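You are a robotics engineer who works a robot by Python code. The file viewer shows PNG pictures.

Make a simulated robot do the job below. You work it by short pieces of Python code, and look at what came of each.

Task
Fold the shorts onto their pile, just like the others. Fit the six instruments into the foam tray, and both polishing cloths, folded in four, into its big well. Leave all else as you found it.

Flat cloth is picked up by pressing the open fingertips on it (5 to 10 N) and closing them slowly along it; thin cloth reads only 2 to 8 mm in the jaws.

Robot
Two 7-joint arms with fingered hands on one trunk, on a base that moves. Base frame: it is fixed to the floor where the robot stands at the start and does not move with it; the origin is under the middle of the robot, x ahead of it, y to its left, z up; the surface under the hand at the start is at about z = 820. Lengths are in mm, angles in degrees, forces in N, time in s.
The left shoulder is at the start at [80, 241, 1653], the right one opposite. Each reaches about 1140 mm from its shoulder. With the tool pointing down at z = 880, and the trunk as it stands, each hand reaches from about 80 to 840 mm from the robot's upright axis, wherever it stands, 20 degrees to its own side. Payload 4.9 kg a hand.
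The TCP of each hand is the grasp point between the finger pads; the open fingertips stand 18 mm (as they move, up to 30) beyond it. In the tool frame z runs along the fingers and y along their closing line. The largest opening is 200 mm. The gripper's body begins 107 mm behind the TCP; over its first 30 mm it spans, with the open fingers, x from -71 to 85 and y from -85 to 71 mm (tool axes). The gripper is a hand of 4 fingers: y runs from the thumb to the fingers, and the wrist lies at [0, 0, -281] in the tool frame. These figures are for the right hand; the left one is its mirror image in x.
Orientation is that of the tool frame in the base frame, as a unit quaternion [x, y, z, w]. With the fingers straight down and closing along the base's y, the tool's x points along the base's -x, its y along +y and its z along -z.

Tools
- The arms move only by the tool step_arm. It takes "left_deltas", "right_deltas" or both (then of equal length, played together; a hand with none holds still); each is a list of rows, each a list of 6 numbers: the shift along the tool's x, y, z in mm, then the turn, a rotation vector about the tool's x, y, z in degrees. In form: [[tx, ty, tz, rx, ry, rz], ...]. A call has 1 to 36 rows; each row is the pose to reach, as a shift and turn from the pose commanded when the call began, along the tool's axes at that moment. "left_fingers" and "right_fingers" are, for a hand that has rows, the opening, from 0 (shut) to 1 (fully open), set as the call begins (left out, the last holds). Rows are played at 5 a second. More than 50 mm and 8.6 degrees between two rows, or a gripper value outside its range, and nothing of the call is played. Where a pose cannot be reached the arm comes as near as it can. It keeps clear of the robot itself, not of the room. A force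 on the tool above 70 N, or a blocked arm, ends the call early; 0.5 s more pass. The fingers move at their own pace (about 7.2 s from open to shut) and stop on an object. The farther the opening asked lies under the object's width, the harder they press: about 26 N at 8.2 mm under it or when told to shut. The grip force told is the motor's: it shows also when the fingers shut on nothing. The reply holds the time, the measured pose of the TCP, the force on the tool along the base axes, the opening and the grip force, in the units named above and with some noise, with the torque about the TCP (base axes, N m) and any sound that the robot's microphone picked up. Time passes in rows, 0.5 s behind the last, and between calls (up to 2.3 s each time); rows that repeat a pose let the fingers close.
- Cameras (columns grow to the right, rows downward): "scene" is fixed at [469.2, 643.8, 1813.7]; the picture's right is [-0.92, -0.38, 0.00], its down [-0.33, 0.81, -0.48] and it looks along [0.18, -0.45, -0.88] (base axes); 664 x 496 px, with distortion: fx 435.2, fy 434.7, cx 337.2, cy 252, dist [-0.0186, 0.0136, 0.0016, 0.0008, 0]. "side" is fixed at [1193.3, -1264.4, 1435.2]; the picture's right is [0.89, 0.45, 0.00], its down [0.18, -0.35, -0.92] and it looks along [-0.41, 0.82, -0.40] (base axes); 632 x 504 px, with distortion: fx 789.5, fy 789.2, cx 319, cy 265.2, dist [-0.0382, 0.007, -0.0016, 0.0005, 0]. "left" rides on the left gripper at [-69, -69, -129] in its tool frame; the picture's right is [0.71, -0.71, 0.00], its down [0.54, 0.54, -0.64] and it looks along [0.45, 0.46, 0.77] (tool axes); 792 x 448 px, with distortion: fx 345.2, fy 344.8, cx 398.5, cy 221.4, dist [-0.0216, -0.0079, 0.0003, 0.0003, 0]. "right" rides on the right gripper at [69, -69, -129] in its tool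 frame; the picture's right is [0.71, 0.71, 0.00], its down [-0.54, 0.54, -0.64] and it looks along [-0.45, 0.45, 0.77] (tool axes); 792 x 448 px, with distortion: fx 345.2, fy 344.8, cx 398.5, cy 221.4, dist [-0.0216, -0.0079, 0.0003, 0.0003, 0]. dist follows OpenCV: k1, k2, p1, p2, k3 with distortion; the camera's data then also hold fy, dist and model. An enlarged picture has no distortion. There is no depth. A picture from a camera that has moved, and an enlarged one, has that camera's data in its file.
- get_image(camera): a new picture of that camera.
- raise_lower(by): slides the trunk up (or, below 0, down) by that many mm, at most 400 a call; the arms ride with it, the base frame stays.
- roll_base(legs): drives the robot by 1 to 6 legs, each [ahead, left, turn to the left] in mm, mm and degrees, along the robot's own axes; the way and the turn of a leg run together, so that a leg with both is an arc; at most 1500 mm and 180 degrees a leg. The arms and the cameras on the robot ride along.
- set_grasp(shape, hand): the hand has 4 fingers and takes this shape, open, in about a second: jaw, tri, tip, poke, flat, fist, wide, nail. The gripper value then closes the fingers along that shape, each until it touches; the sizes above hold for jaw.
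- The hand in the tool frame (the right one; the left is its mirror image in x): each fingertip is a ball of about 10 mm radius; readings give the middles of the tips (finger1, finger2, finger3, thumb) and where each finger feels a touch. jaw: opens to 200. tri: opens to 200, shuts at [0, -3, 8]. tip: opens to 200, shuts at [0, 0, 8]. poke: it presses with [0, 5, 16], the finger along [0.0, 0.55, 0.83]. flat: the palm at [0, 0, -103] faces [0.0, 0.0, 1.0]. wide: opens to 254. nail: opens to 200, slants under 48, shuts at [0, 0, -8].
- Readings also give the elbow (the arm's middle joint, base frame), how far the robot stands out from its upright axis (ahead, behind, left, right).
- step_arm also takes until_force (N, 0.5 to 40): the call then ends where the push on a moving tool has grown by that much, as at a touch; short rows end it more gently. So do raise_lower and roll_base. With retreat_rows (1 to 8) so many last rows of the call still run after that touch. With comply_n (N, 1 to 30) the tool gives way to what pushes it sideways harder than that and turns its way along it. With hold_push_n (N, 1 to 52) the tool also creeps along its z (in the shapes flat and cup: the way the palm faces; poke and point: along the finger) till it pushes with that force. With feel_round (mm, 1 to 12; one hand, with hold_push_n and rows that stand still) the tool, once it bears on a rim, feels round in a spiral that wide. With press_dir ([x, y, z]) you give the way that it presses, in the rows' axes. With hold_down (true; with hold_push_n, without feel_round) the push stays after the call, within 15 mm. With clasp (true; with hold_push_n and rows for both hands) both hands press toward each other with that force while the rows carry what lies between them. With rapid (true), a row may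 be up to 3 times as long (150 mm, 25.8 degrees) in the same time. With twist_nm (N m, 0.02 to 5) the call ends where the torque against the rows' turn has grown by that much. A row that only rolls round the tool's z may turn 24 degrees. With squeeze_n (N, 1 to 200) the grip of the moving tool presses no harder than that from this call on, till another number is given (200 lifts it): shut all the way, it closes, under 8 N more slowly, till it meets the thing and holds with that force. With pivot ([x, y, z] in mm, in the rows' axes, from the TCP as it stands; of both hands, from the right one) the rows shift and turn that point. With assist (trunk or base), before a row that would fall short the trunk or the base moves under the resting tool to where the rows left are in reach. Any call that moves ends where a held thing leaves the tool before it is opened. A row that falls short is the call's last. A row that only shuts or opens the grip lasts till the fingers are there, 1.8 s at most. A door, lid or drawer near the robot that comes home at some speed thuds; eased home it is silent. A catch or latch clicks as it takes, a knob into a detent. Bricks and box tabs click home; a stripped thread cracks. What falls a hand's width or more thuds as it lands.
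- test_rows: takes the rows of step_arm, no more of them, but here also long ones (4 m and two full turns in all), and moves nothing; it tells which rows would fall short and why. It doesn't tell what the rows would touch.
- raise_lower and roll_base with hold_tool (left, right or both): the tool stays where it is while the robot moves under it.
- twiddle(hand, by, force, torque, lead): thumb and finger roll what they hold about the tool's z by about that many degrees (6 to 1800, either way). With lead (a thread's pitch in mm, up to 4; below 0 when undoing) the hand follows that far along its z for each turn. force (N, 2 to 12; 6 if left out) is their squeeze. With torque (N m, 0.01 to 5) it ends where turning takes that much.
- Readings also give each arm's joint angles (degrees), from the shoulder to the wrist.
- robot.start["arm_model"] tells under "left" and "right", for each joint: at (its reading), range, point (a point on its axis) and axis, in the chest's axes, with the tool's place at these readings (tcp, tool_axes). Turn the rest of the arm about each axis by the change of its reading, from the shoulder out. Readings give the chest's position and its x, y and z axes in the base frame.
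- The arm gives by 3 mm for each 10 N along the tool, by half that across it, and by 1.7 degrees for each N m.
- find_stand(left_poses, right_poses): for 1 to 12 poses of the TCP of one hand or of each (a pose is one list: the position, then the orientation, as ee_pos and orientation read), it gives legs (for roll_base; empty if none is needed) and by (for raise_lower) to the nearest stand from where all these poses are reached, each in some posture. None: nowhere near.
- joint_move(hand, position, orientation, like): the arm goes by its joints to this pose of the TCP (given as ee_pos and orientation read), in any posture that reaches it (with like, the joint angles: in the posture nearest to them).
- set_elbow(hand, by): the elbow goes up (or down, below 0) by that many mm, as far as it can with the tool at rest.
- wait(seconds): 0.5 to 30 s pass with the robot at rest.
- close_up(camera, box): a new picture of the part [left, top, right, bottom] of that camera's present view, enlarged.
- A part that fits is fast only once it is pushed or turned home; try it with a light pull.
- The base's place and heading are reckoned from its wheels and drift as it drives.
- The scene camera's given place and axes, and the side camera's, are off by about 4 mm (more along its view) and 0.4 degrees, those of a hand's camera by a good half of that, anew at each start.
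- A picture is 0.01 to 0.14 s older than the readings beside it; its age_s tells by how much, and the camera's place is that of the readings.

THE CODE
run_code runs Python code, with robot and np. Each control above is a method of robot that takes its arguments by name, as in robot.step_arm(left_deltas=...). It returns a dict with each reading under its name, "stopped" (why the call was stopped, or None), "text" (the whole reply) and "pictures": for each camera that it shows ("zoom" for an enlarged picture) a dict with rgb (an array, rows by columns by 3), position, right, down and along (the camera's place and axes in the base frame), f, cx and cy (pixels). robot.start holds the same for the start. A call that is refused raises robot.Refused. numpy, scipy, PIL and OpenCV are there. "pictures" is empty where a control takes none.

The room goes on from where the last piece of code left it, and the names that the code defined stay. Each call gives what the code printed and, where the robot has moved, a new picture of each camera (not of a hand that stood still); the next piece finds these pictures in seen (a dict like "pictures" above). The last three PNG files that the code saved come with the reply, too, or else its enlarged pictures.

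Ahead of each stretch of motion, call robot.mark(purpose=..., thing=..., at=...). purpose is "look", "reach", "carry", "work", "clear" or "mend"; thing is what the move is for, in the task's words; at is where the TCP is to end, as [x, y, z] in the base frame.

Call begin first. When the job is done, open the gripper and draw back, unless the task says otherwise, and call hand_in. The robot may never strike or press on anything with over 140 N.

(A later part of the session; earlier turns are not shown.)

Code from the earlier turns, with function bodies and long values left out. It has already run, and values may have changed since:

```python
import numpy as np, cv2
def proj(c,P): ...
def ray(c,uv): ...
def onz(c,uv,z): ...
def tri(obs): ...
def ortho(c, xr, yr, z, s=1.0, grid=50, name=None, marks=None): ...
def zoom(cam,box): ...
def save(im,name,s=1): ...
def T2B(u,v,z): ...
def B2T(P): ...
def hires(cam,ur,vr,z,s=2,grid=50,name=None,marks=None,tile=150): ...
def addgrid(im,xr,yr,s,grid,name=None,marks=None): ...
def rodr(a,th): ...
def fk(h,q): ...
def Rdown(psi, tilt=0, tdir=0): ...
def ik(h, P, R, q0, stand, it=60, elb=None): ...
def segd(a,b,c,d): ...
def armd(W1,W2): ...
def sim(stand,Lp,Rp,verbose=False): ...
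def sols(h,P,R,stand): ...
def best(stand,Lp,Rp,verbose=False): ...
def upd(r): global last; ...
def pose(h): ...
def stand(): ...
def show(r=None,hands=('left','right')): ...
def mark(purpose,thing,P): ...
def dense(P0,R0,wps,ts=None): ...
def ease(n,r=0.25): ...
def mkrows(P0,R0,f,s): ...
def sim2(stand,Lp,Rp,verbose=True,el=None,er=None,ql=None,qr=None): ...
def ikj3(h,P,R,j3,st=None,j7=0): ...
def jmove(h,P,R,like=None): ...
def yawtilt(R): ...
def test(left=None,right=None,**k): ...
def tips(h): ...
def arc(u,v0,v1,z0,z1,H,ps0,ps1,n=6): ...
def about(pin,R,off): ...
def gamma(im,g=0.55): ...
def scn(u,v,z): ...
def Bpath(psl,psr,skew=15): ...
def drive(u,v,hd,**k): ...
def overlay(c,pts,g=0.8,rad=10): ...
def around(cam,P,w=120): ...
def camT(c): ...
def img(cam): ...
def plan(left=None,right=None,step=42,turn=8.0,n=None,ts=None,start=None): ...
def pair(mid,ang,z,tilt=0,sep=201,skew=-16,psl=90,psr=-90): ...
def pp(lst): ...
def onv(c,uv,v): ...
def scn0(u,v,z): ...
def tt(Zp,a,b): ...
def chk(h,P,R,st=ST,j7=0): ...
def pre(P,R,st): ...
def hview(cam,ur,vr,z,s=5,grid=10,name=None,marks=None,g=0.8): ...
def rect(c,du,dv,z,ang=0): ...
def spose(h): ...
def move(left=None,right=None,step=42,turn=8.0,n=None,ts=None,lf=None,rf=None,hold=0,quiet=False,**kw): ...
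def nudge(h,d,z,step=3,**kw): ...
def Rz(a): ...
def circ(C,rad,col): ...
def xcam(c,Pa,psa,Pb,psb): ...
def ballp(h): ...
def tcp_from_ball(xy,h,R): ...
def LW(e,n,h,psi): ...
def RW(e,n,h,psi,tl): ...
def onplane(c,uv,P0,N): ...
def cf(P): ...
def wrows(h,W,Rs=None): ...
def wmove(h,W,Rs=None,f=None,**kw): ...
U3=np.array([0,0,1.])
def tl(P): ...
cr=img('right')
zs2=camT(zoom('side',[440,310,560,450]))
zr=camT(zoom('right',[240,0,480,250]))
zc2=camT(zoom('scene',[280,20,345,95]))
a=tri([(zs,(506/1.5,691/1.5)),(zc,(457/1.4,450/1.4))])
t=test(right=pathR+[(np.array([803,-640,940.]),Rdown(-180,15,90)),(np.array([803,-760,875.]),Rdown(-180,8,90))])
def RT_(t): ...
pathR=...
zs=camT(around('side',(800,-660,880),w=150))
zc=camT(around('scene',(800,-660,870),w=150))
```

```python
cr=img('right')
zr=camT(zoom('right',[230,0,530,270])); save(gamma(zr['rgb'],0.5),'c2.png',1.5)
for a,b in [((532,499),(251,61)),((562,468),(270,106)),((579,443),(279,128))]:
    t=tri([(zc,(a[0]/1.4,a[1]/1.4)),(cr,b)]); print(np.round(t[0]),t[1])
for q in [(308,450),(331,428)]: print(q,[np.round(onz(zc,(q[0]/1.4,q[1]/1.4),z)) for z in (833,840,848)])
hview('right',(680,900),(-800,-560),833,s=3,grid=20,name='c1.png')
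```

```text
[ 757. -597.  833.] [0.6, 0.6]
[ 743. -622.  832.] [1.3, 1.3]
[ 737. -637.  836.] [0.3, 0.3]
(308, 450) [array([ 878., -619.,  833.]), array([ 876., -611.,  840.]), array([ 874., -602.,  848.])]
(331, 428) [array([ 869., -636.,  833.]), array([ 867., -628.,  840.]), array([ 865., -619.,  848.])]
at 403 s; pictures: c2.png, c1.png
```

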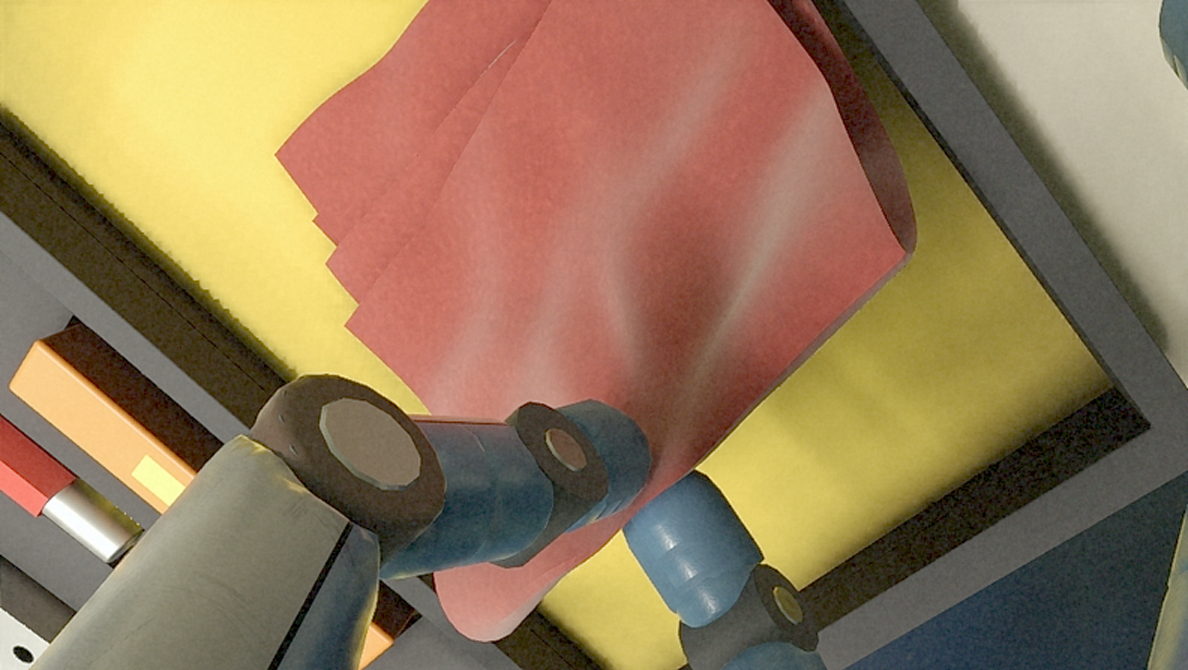

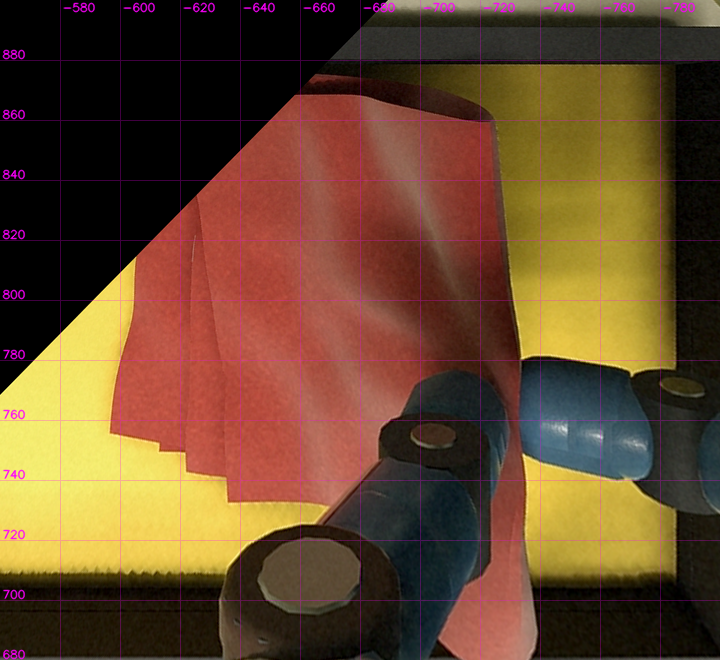

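```python
mark('mend','red polishing cloth, even the edges',(793,-660,988))
r=move(right=[(np.array([795,-690,955.]),RT_(14)),(np.array([792,-662,988.]),RT_(15))],step=14,hold=2)
show(hands=('right',))
zs=camT(around('side',(795,-660,915),w=170)); save(gamma(zs['rgb'],0.55),'c1.png',1.5)
zc=camT(around('scene',(795,-655,900),w=150)); save(gamma(zc['rgb'],0.55),'c2.png',1.4)
zr=camT(zoom('right',[280,0,540,280])); save(gamma(zr['rgb'],0.5),'c3.png',1.5)
```

```text
stopped: None | t 405.2
right [ 792.1 -661.9  988.1] (179.9, 15.1) w 7.6 g 22.2 F [ 2.3 -0.2  0.4] q [  60   70 -100   70   89  -73   96] elb [ 394. -764. 1382.]
stand [ 112.5 -160.2   -4.3 1544.3]
  > right joints allow a turn about the tool's z of: [70.0, -260.0]
right [ 792.1 -661.9  988.1] (179.9, 15.1) w 7.6 g 22.2 F [ 2.3 -0.2  0.4] q [  60   70 -100   70   89  -73   96] elb [ 394. -764. 1382.]
stand [ 112.5 -160.2   -4.3 1544.3]
at 406 s; pictures: scene, right, side, c1.png, c2.png, c3.png
```

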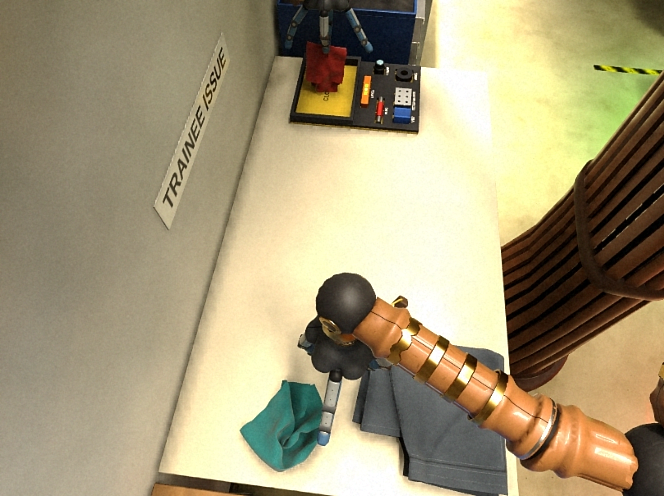

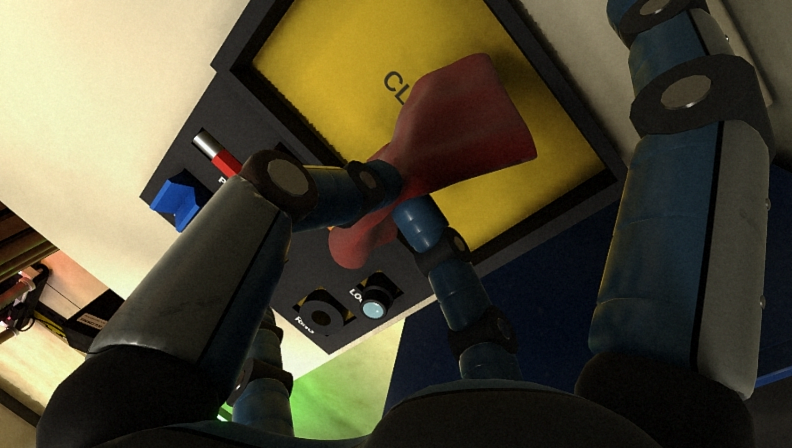

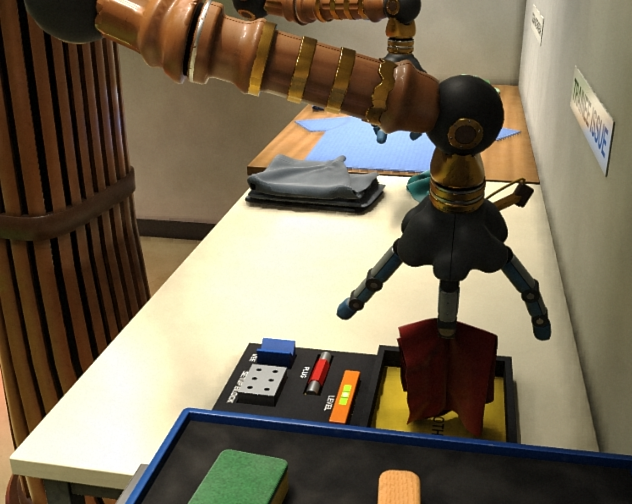

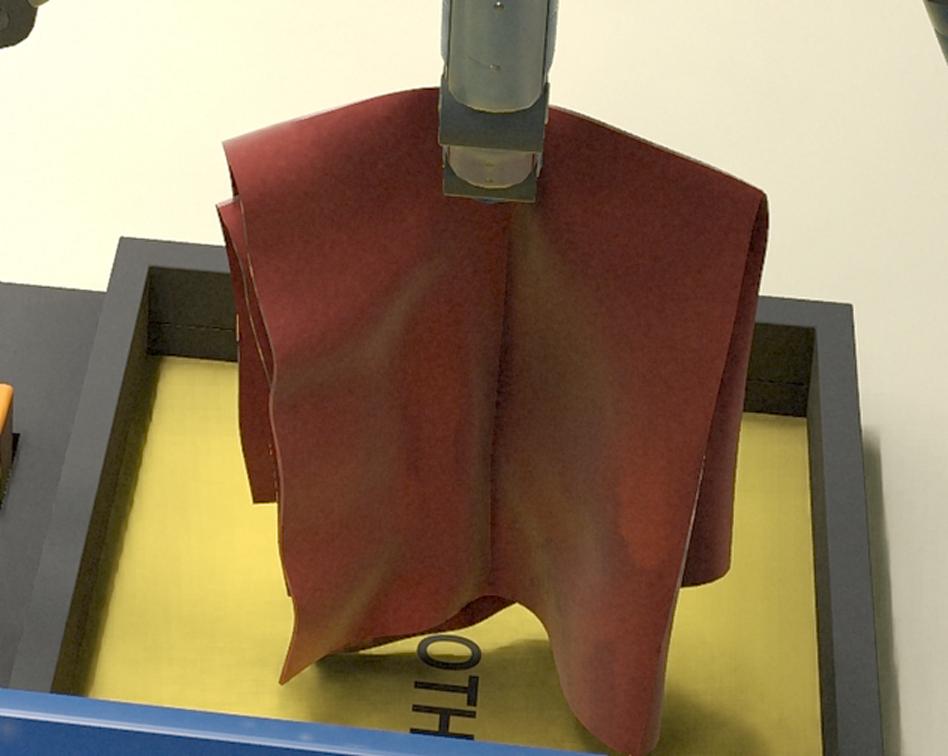

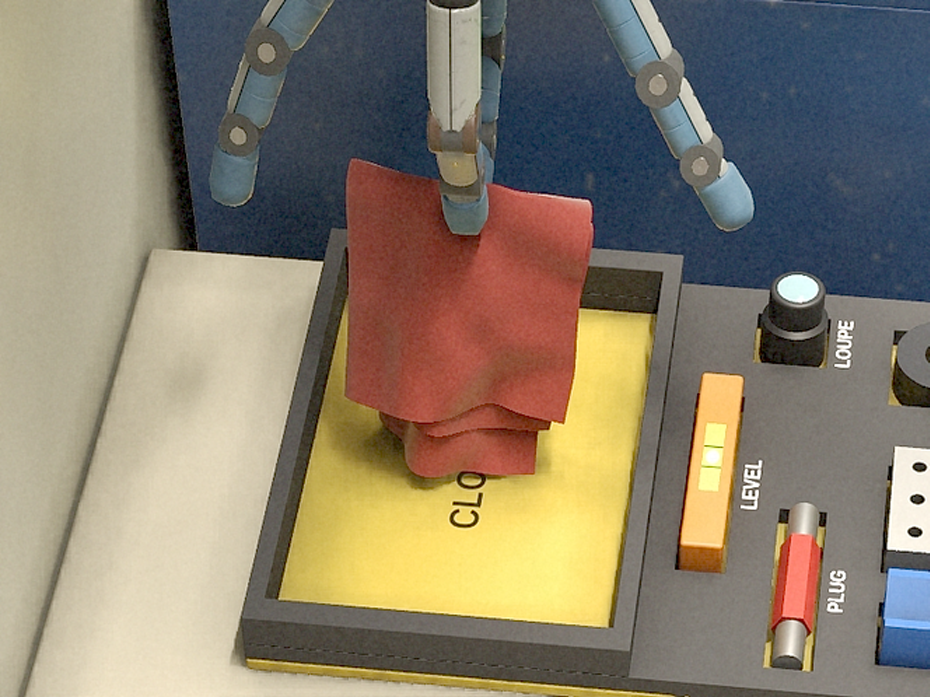

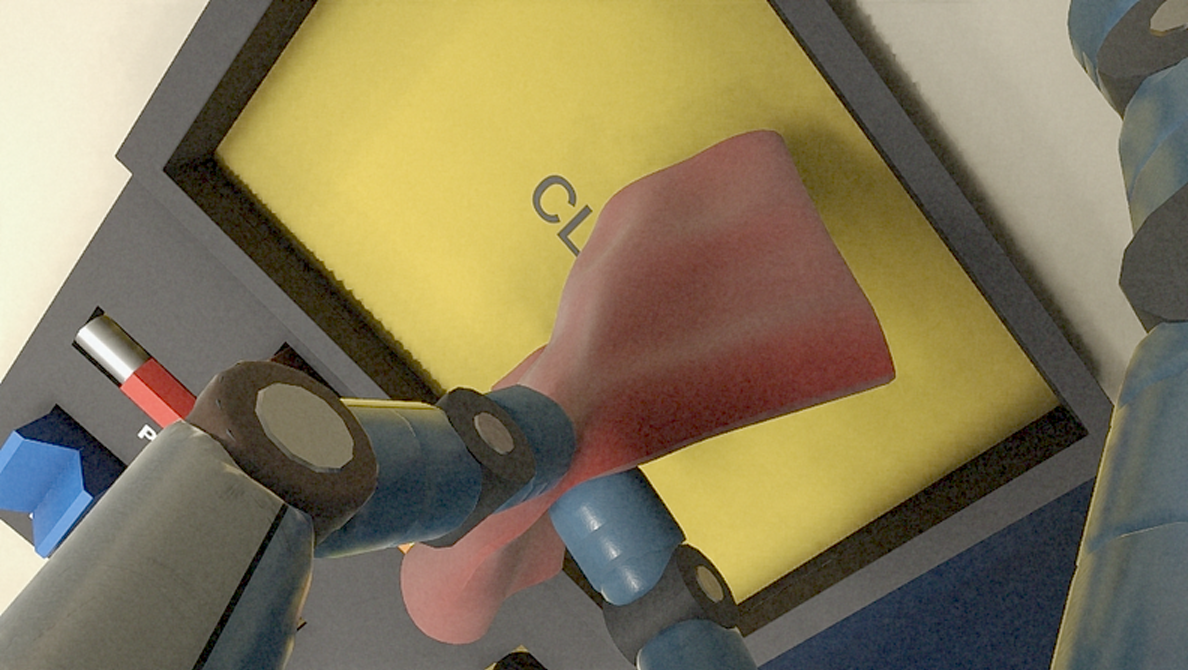

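```python
B_=ballp('right'); print(B_)
for nm,a,b in [('thumb open',(252,502),(565,422)),('thumb fold',(727,575),(346,397)),('finger open inner',(279,686),(535,473)),('finger open inner2',(315,663),(535,473)),('top open',(222,143),(590,200)),('top fold',(766,195),(352,159))]:
    t=tri([(zs,(a[0]/1.5,a[1]/1.5)),(zc,(b[0]/1.4,b[1]/1.4))]); print(nm,np.round(t[0]),t[1],np.round(np.linalg.norm(t[0]-B_)))
zs2=camT(zoom('side',[390,380,500,450])); save(gamma(zs2['rgb'],0.5),'c1.png',1.8)
zc2=camT(zoom('scene',[298,62,352,102])); save(gamma(zc2['rgb'],0.5),'c2.png',1.6)
```

```text
[ 792.08753017 -659.79579694  980.37793499]
thumb open [ 744. -647.  867.] [1.3, 1.3] 123.0
thumb fold [ 858. -655.  866.] [0.3, 0.3] 132.0
finger open inner [ 757. -659.  824.] [2.4, 2.4] 161.0
finger open inner2 [ 761. -654.  828.] [1.9, 1.9] 156.0
top open [ 735. -673.  977.] [0.9, 0.9] 59.0
top fold [ 854. -685.  982.] [1.8, 1.8] 67.0
at 407 s; pictures: c1.png, c2.png
```

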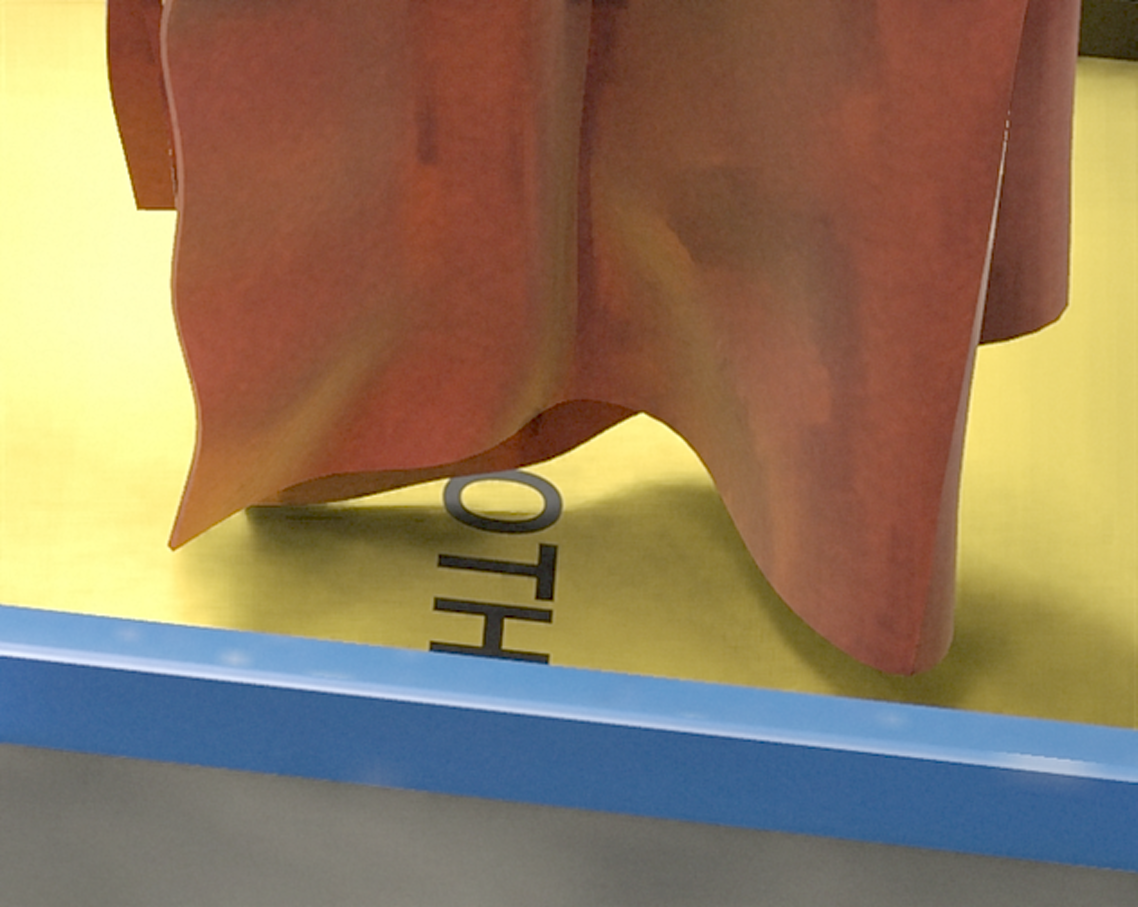

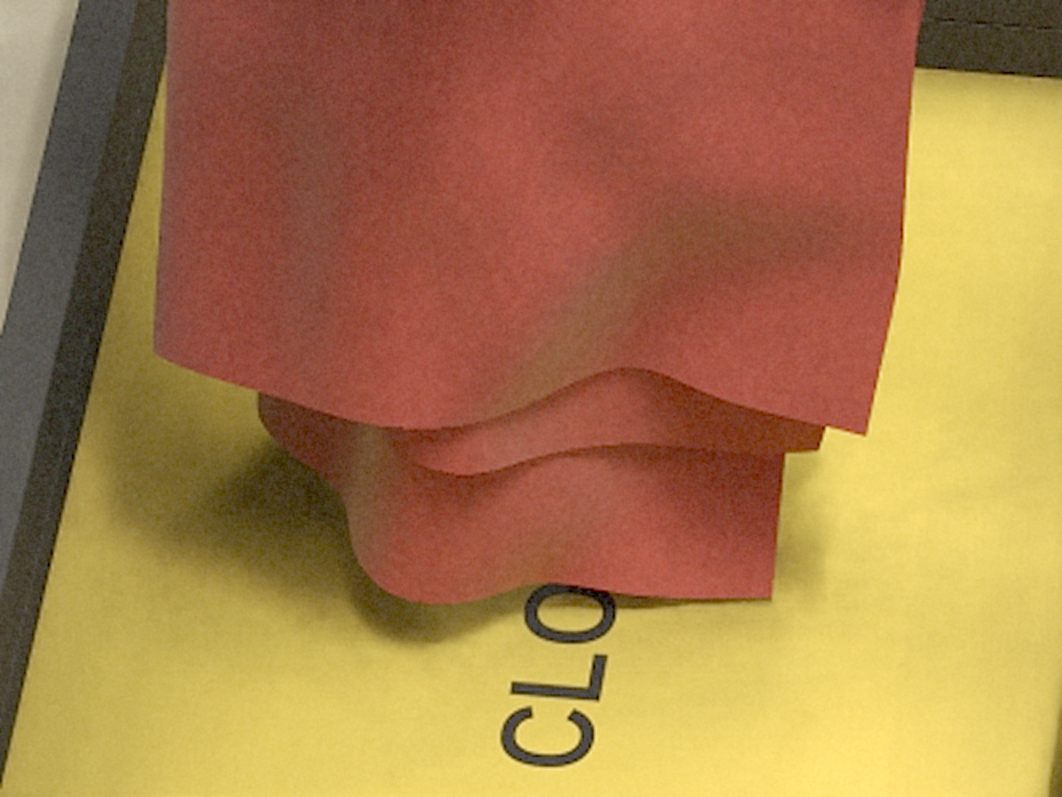

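```python
r=move(right=[(np.array([792,-640,1004.]),RT_(8)),(np.array([792,-565,1002.]),RT_(0))],step=18,turn=4,hold=1)
show(hands=('right',))
zs=camT(around('side',(795,-565,925),w=170)); save(gamma(zs['rgb'],0.55),'c1.png',1.3)
zc=camT(around('scene',(795,-565,915),w=150)); save(gamma(zc['rgb'],0.55),'c2.png',1.3)
zr=camT(zoom('right',[280,0,540,280])); save(gamma(zr['rgb'],0.5),'c3.png',1.3)
```

```text
stopped: None | t 409.4
right [ 792.4 -565.6 1002.5] (-179.6, 0.4) w 7.6 g 21.7 F [0.7 0.3 0. ] q [  53   74 -106   86   75  -73  122] elb [ 437. -747. 1413.]
stand [ 112.5 -160.2   -4.3 1544.5]
  > right joints allow a turn about the tool's z of: [50.0, -290.0]
right [ 792.4 -565.6 1002.5] (-179.6, 0.4) w 7.6 g 21.7 F [0.7 0.3 0. ] q [  53   74 -106   86   75  -73  122] elb [ 437. -747. 1413.]
stand [ 112.5 -160.2   -4.3 1544.5]
at 410 s; pictures: scene, right, side, c1.png, c2.png, c3.png
```

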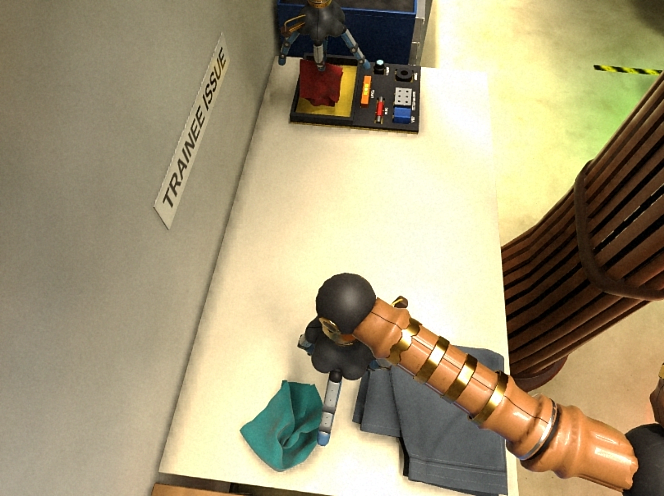

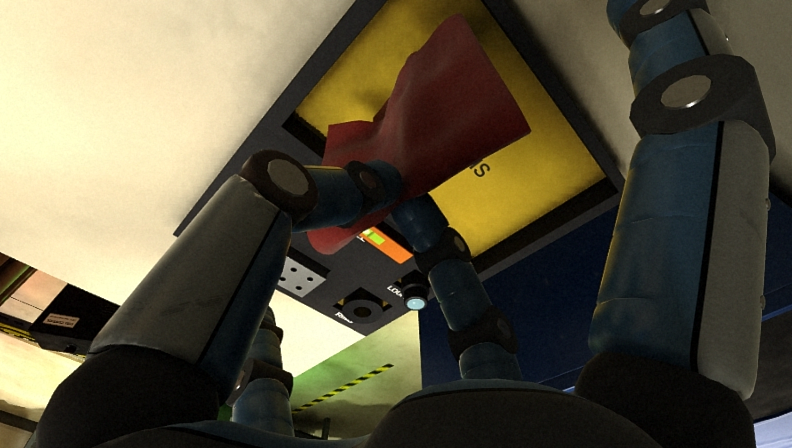

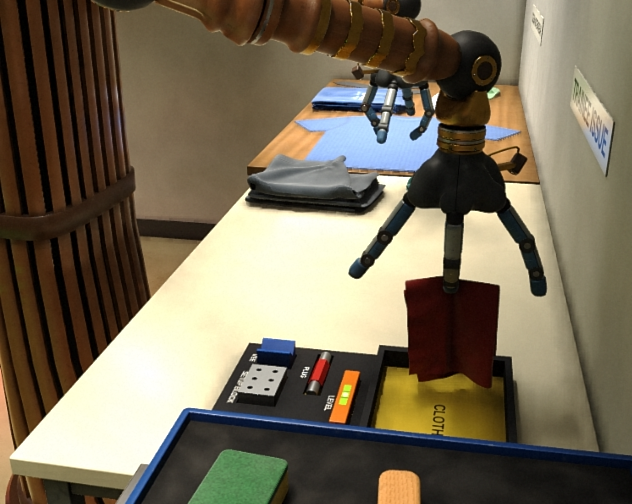

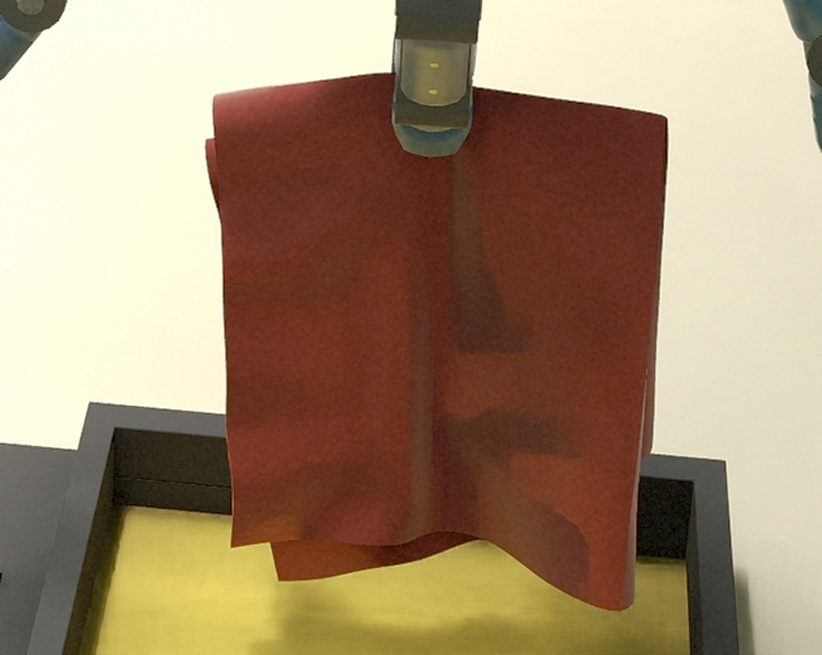

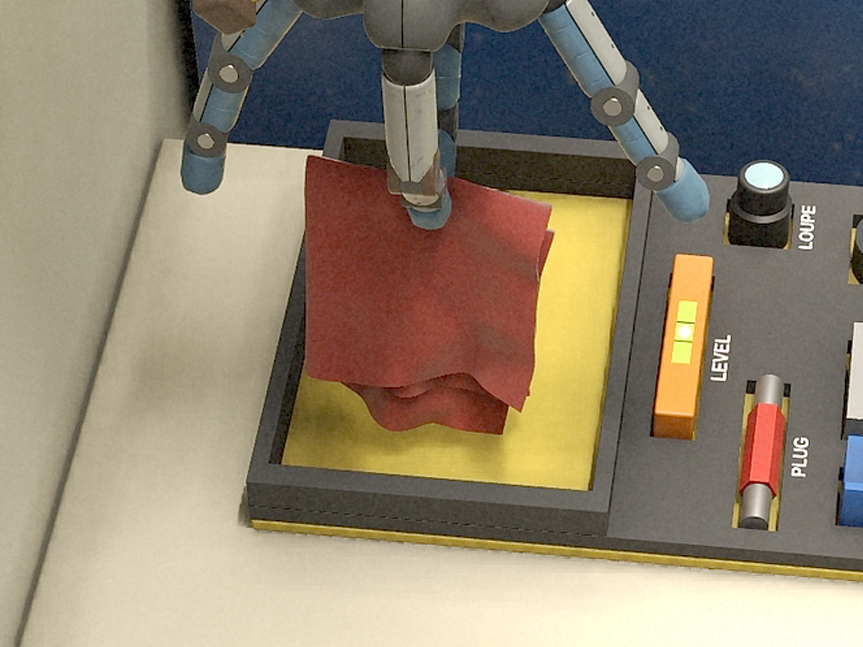

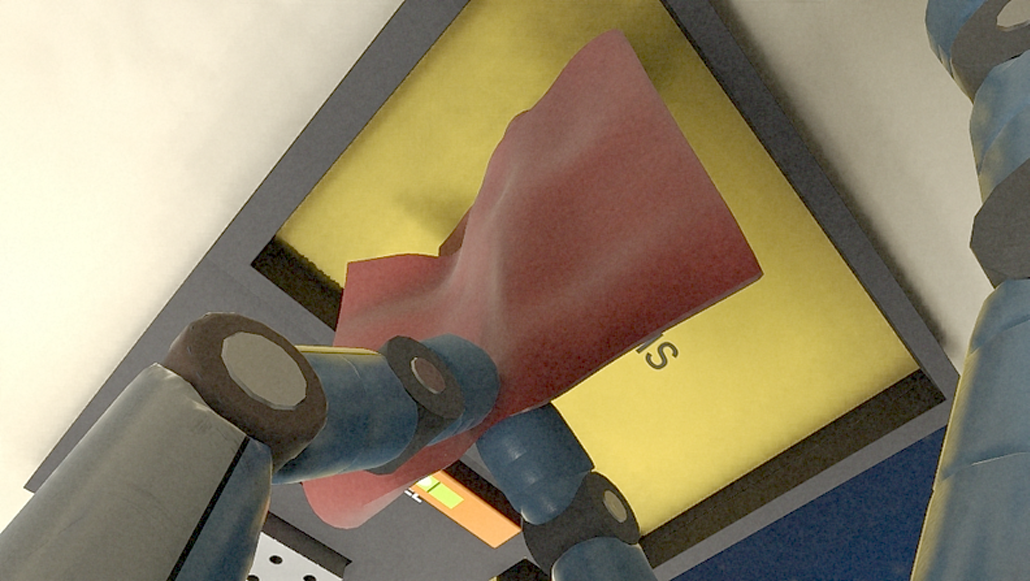

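```python
mark('carry','red polishing cloth',(792,-745,876))
r=move(right=[(np.array([792,-574,978.]),RT_(0)),(np.array([792,-610,968.]),RT_(0)),(np.array([792,-650,958.]),RT_(0)),(np.array([792,-688,957.]),RT_(0))],step=12,hold=1)
show(hands=('right',))
zs=camT(around('side',(795,-670,895),w=170)); save(gamma(zs['rgb'],0.55),'c1.png',1.3)
zc=camT(around('scene',(795,-670,885),w=130)); save(gamma(zc['rgb'],0.55),'c2.png',1.5)
zr=camT(zoom('right',[250,0,550,280])); save(gamma(zr['rgb'],0.5),'c3.png',1.4)
```

```text
stopped: None | t 413.8
right [ 792.6 -689.5  956.9] (180.0, 0.3) w 7.6 g 21.9 F [ 1.1  0.4 -0.2] q [  57   72 -107   73   77  -69  106] elb [ 412. -759. 1397.]
stand [ 112.5 -160.2   -4.3 1544.7]
  > right joints allow a turn about the tool's z of: [70.0, -280.0]
right [ 792.6 -689.5  956.9] (180.0, 0.3) w 7.6 g 21.9 F [ 1.1  0.4 -0.2] q [  57   72 -107   73   77  -69  106] elb [ 412. -759. 1397.]
stand [ 112.5 -160.2   -4.3 1544.7]
at 415 s; pictures: scene, right, side, c1.png, c2.png, c3.png
```

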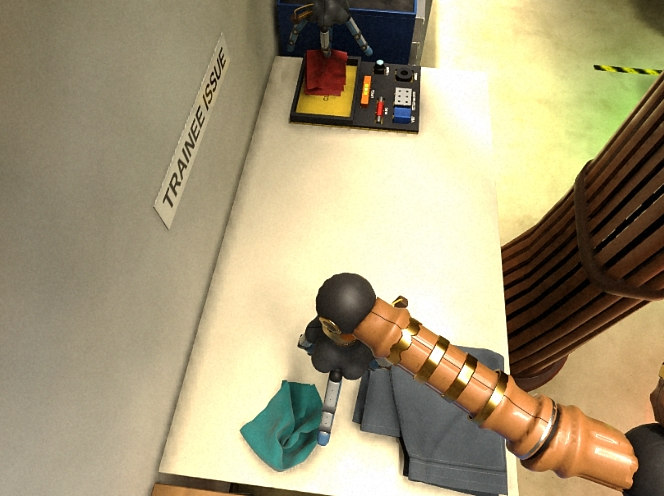

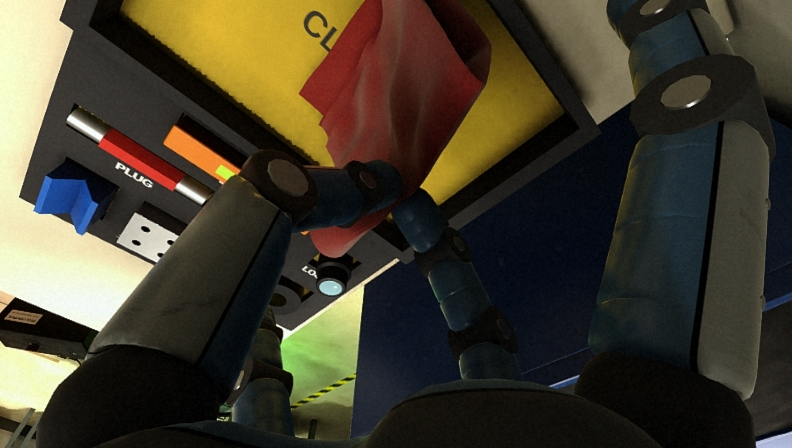

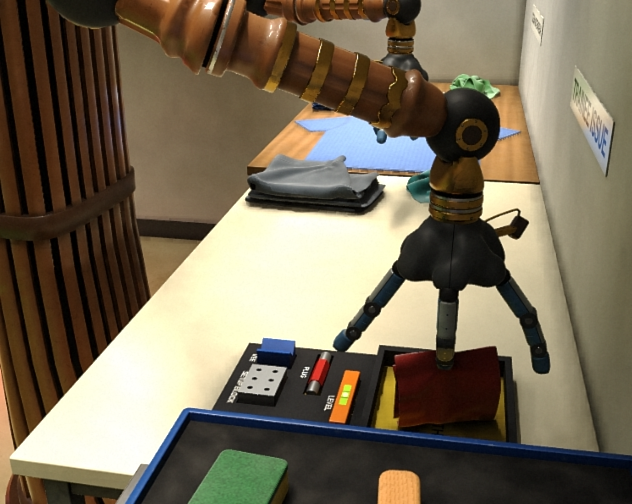

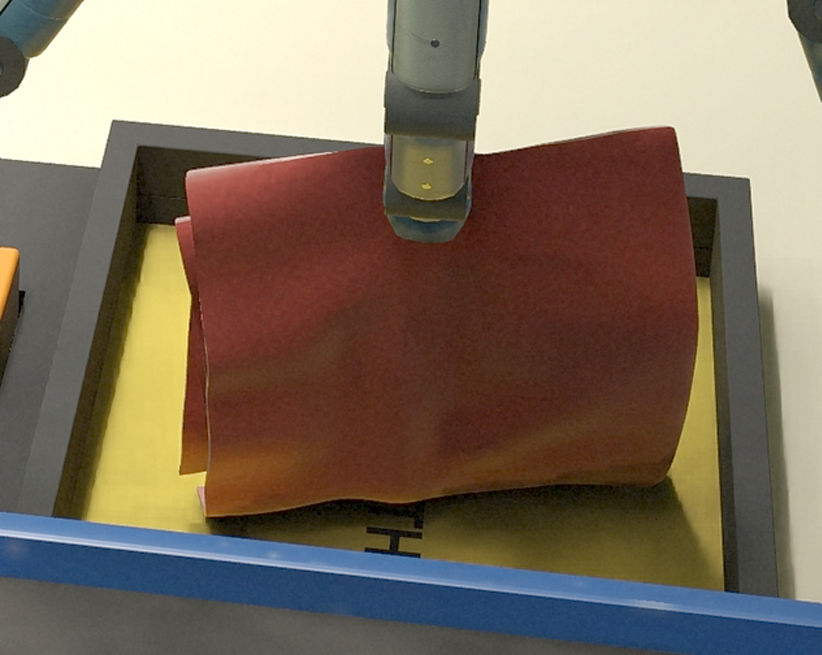

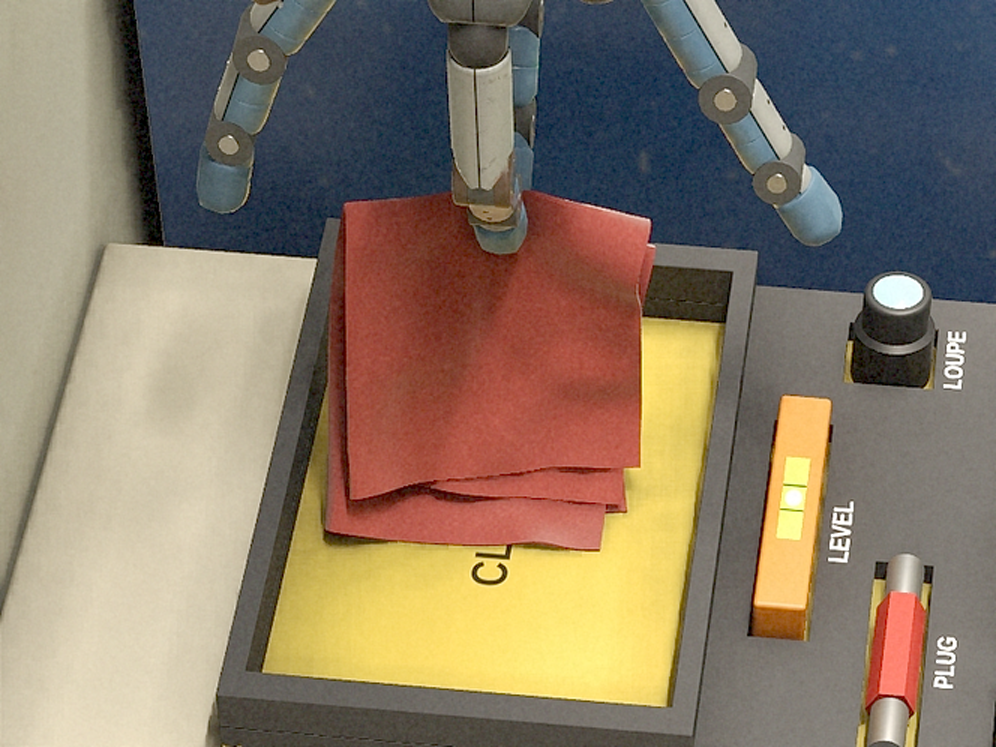

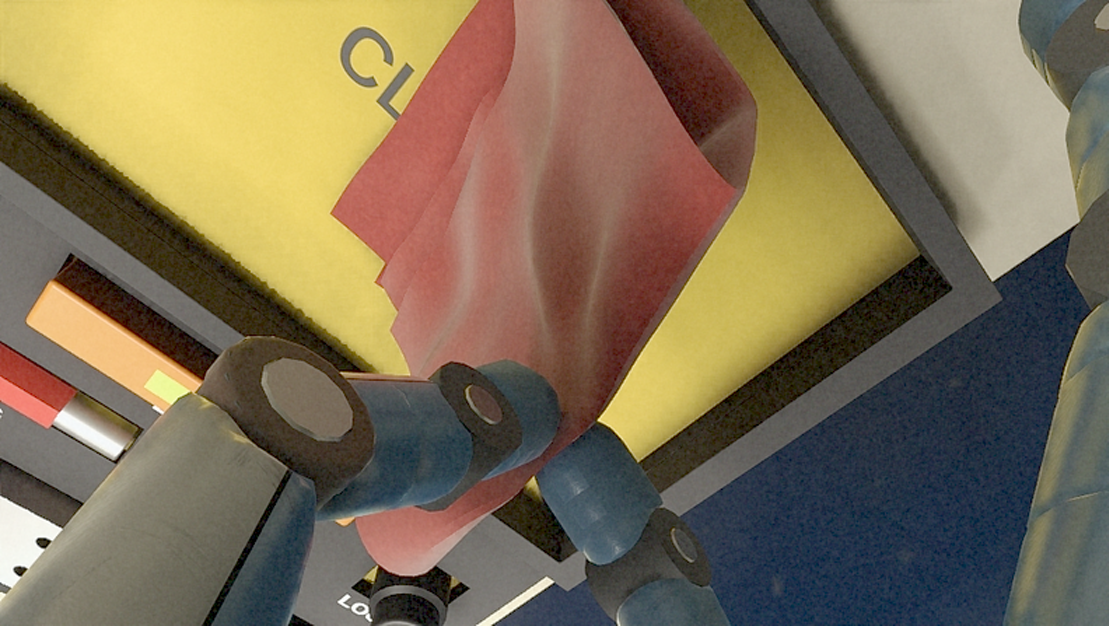

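```python
for nm,a,b in [('low inner',(600,550),(331,213)),('low outer',(626,511),(375,282)),('top inner',(624,504),(383,290)),('top outer',(640,467),(390,330))]:
    t=tri([(zc,(a[0]/1.5,a[1]/1.5)),(zr,(b[0]/1.4,b[1]/1.4))]); print(nm,np.round(t[0]),t[1])
print(tri([(zc,(640/1.5,467/1.5)),(zs,(179/1.3,474/1.3))]))
for q in [(326,530),(352,499)]: print(q,[np.round(onz(zc,(q[0]/1.5,q[1]/1.5),z)) for z in (833,840,848)])
```

```text
low inner [ 746. -633.  830.] [0.8, 0.8]
low outer [ 737. -658.  831.] [1.1, 1.1]
top inner [ 738. -661.  832.] [1.7, 1.7]
top outer [ 732. -670.  844.] [1.0, 1.0]
(array([ 734.24201179, -671.80190816,  841.81192804]), [1.0, 1.0])
(326, 530) [array([ 864., -628.,  833.]), array([ 863., -620.,  840.]), array([ 861., -611.,  848.])]
(352, 499) [array([ 856., -648.,  833.]), array([ 854., -640.,  840.]), array([ 853., -631.,  848.])]
at 415 s; pictures: none, as the robot has not moved
```

```python
r=move(right=[(np.array([793,-691,935.]),RT_(4)),(np.array([794,-712,907.]),RT_(11)),(np.array([795,-740,881.]),RT_(18))],step=10,turn=4)
show(hands=('right',)); print(tips('right'))
zs=camT(around('side',(795,-690,860),w=150)); save(gamma(zs['rgb'],0.55),'c1.png',1.3)
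zc=camT(around('scene',(795,-690,850),w=130)); save(gamma(zc['rgb'],0.55),'c2.png',1.5)
hview('right',(680,900),(-800,-590),836,s=3,grid=20,name='c3.png')
```

```text
stopped: None | t 417.9
right [ 795.4 -740.4  880.9] (-180.0, 18.0) w 7.6 g 22.1 F [1.7 1.5 0.2] q [ 49  62 -94  36  94 -71  69] elb [ 440. -699. 1332.]
stand [ 112.5 -160.2   -4.3 1544.7]
  > right joints allow a turn about the tool's z of: [100.0, -240.0]
right [ 795.4 -740.4  880.9] (-180.0, 18.0) w 7.6 g 22.1 F [1.7 1.5 0.2] q [ 49  62 -94  36  94 -71  69] elb [ 440. -699. 1332.]
stand [ 112.5 -160.2   -4.3 1544.7]
[[ 911.20772819 -738.30844247  875.28612774]
 [ 796.41401922 -747.41619109  872.31404165]
 [ 668.61696555 -739.33343051  879.17859216]
 [ 795.80089702 -729.28585612  878.321956  ]]
at 418 s; pictures: scene, right, side, c1.png, c2.png, c3.png
```

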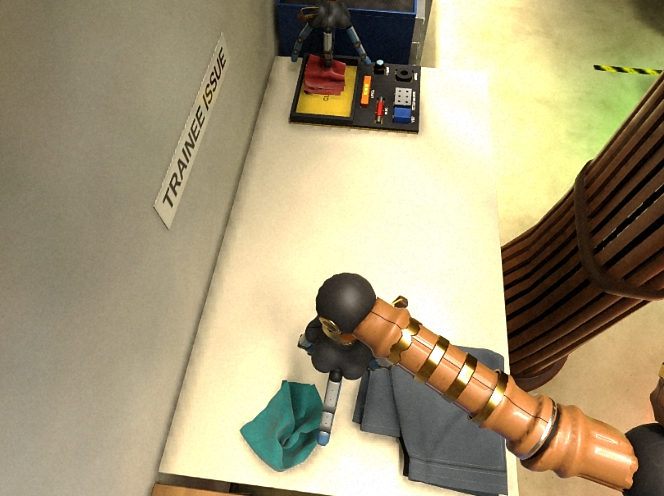

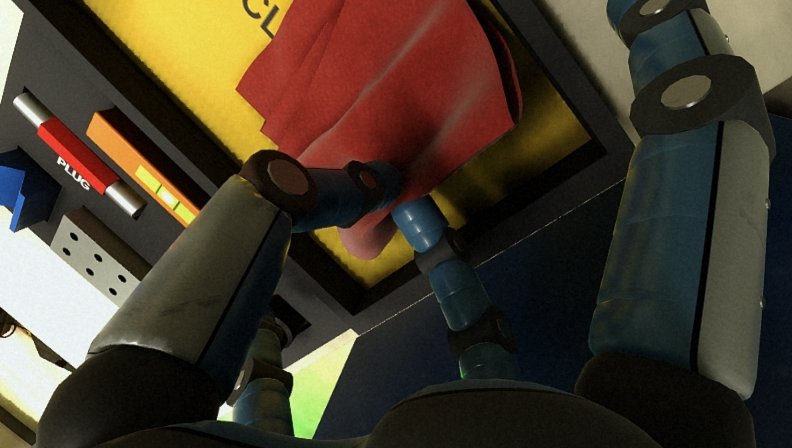

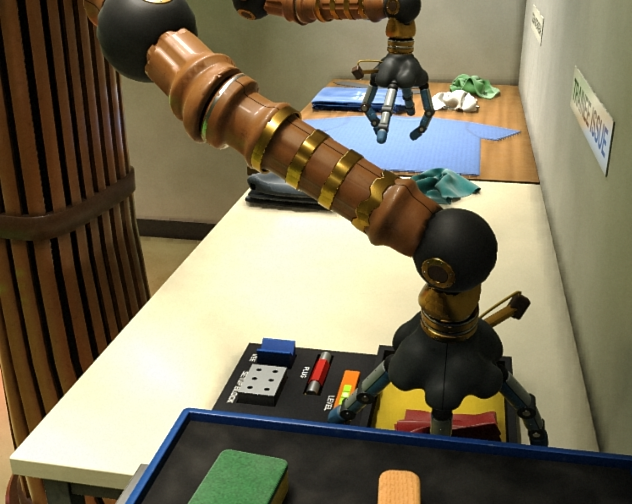

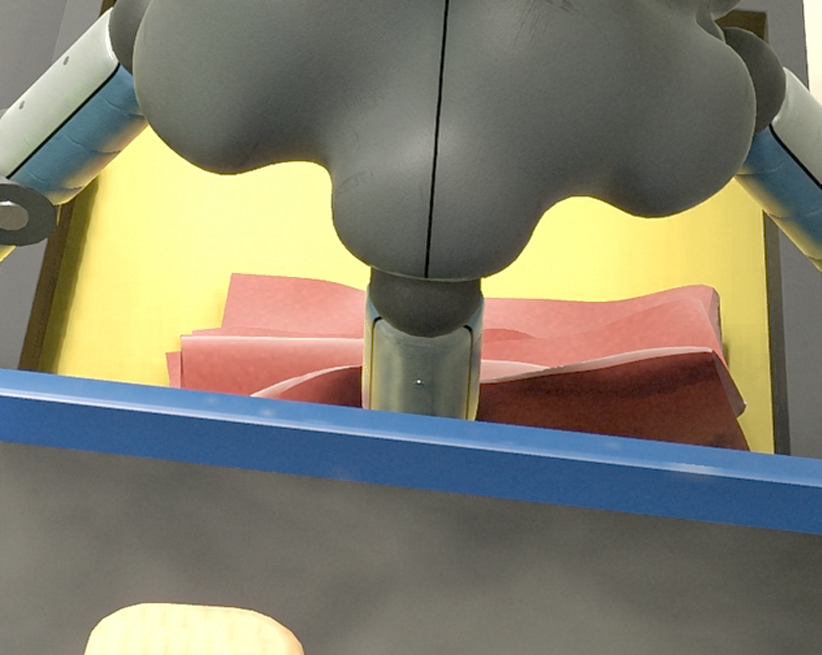

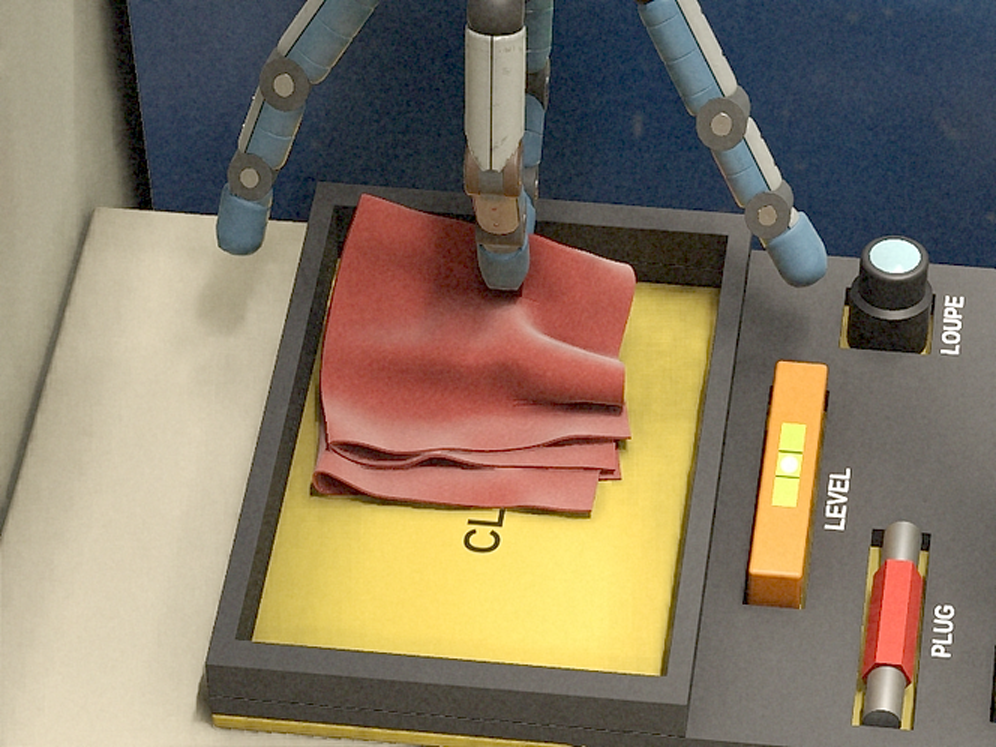

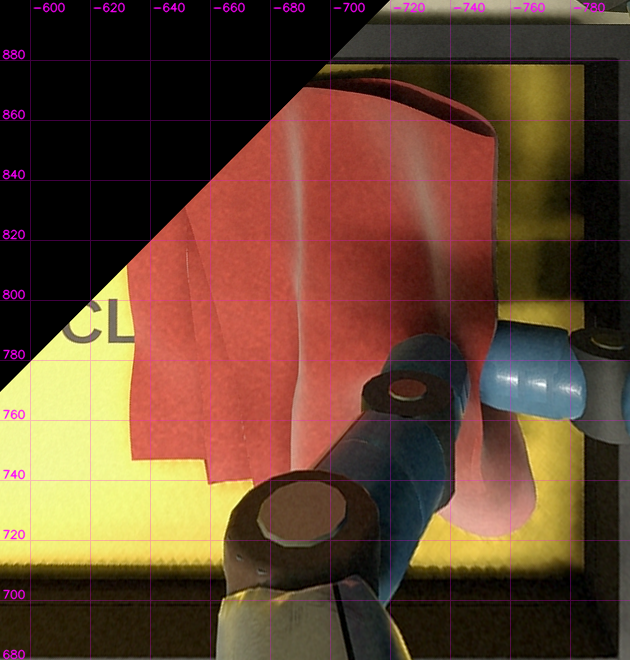

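```python
mark('clear','red polishing cloth',(795,-730,990))
V3=np.array([0,1.,0]); X3=np.array([1.,0,0])
r=wmove('right',[-4*V3,-9*V3,-12*V3])
W=[0*V3,0*V3,-1*V3+1*U3,-2*V3+3*U3,-3*V3+8*U3,-3*V3+18*U3,-1*V3+36*U3,8*V3+62*U3,25*V3+90*U3]
r=wmove('right',W,f=0.17)
show(hands=('right',))
zs=camT(around('side',(795,-690,850),w=150)); save(gamma(zs['rgb'],0.55),'c1.png',1.3)
zc=camT(around('scene',(795,-690,845),w=130)); save(gamma(zc['rgb'],0.55),'c2.png',1.5)
hview('right',(680,900),(-810,-590),838,s=3.5,grid=20,name='c3.png')
```

```text
right [ 794.4 -727.1  971.2] (179.9, 17.7) w 35.0 g 0.1 F [ 0.8 -0.2 -1. ] q [ 58  69 -98  56  94 -74  82] elb [ 403. -756. 1378.]
stand [ 112.5 -160.2   -4.3 1544.9]
at 422 s; pictures: scene, right, side, c1.png, c2.png, c3.png
```

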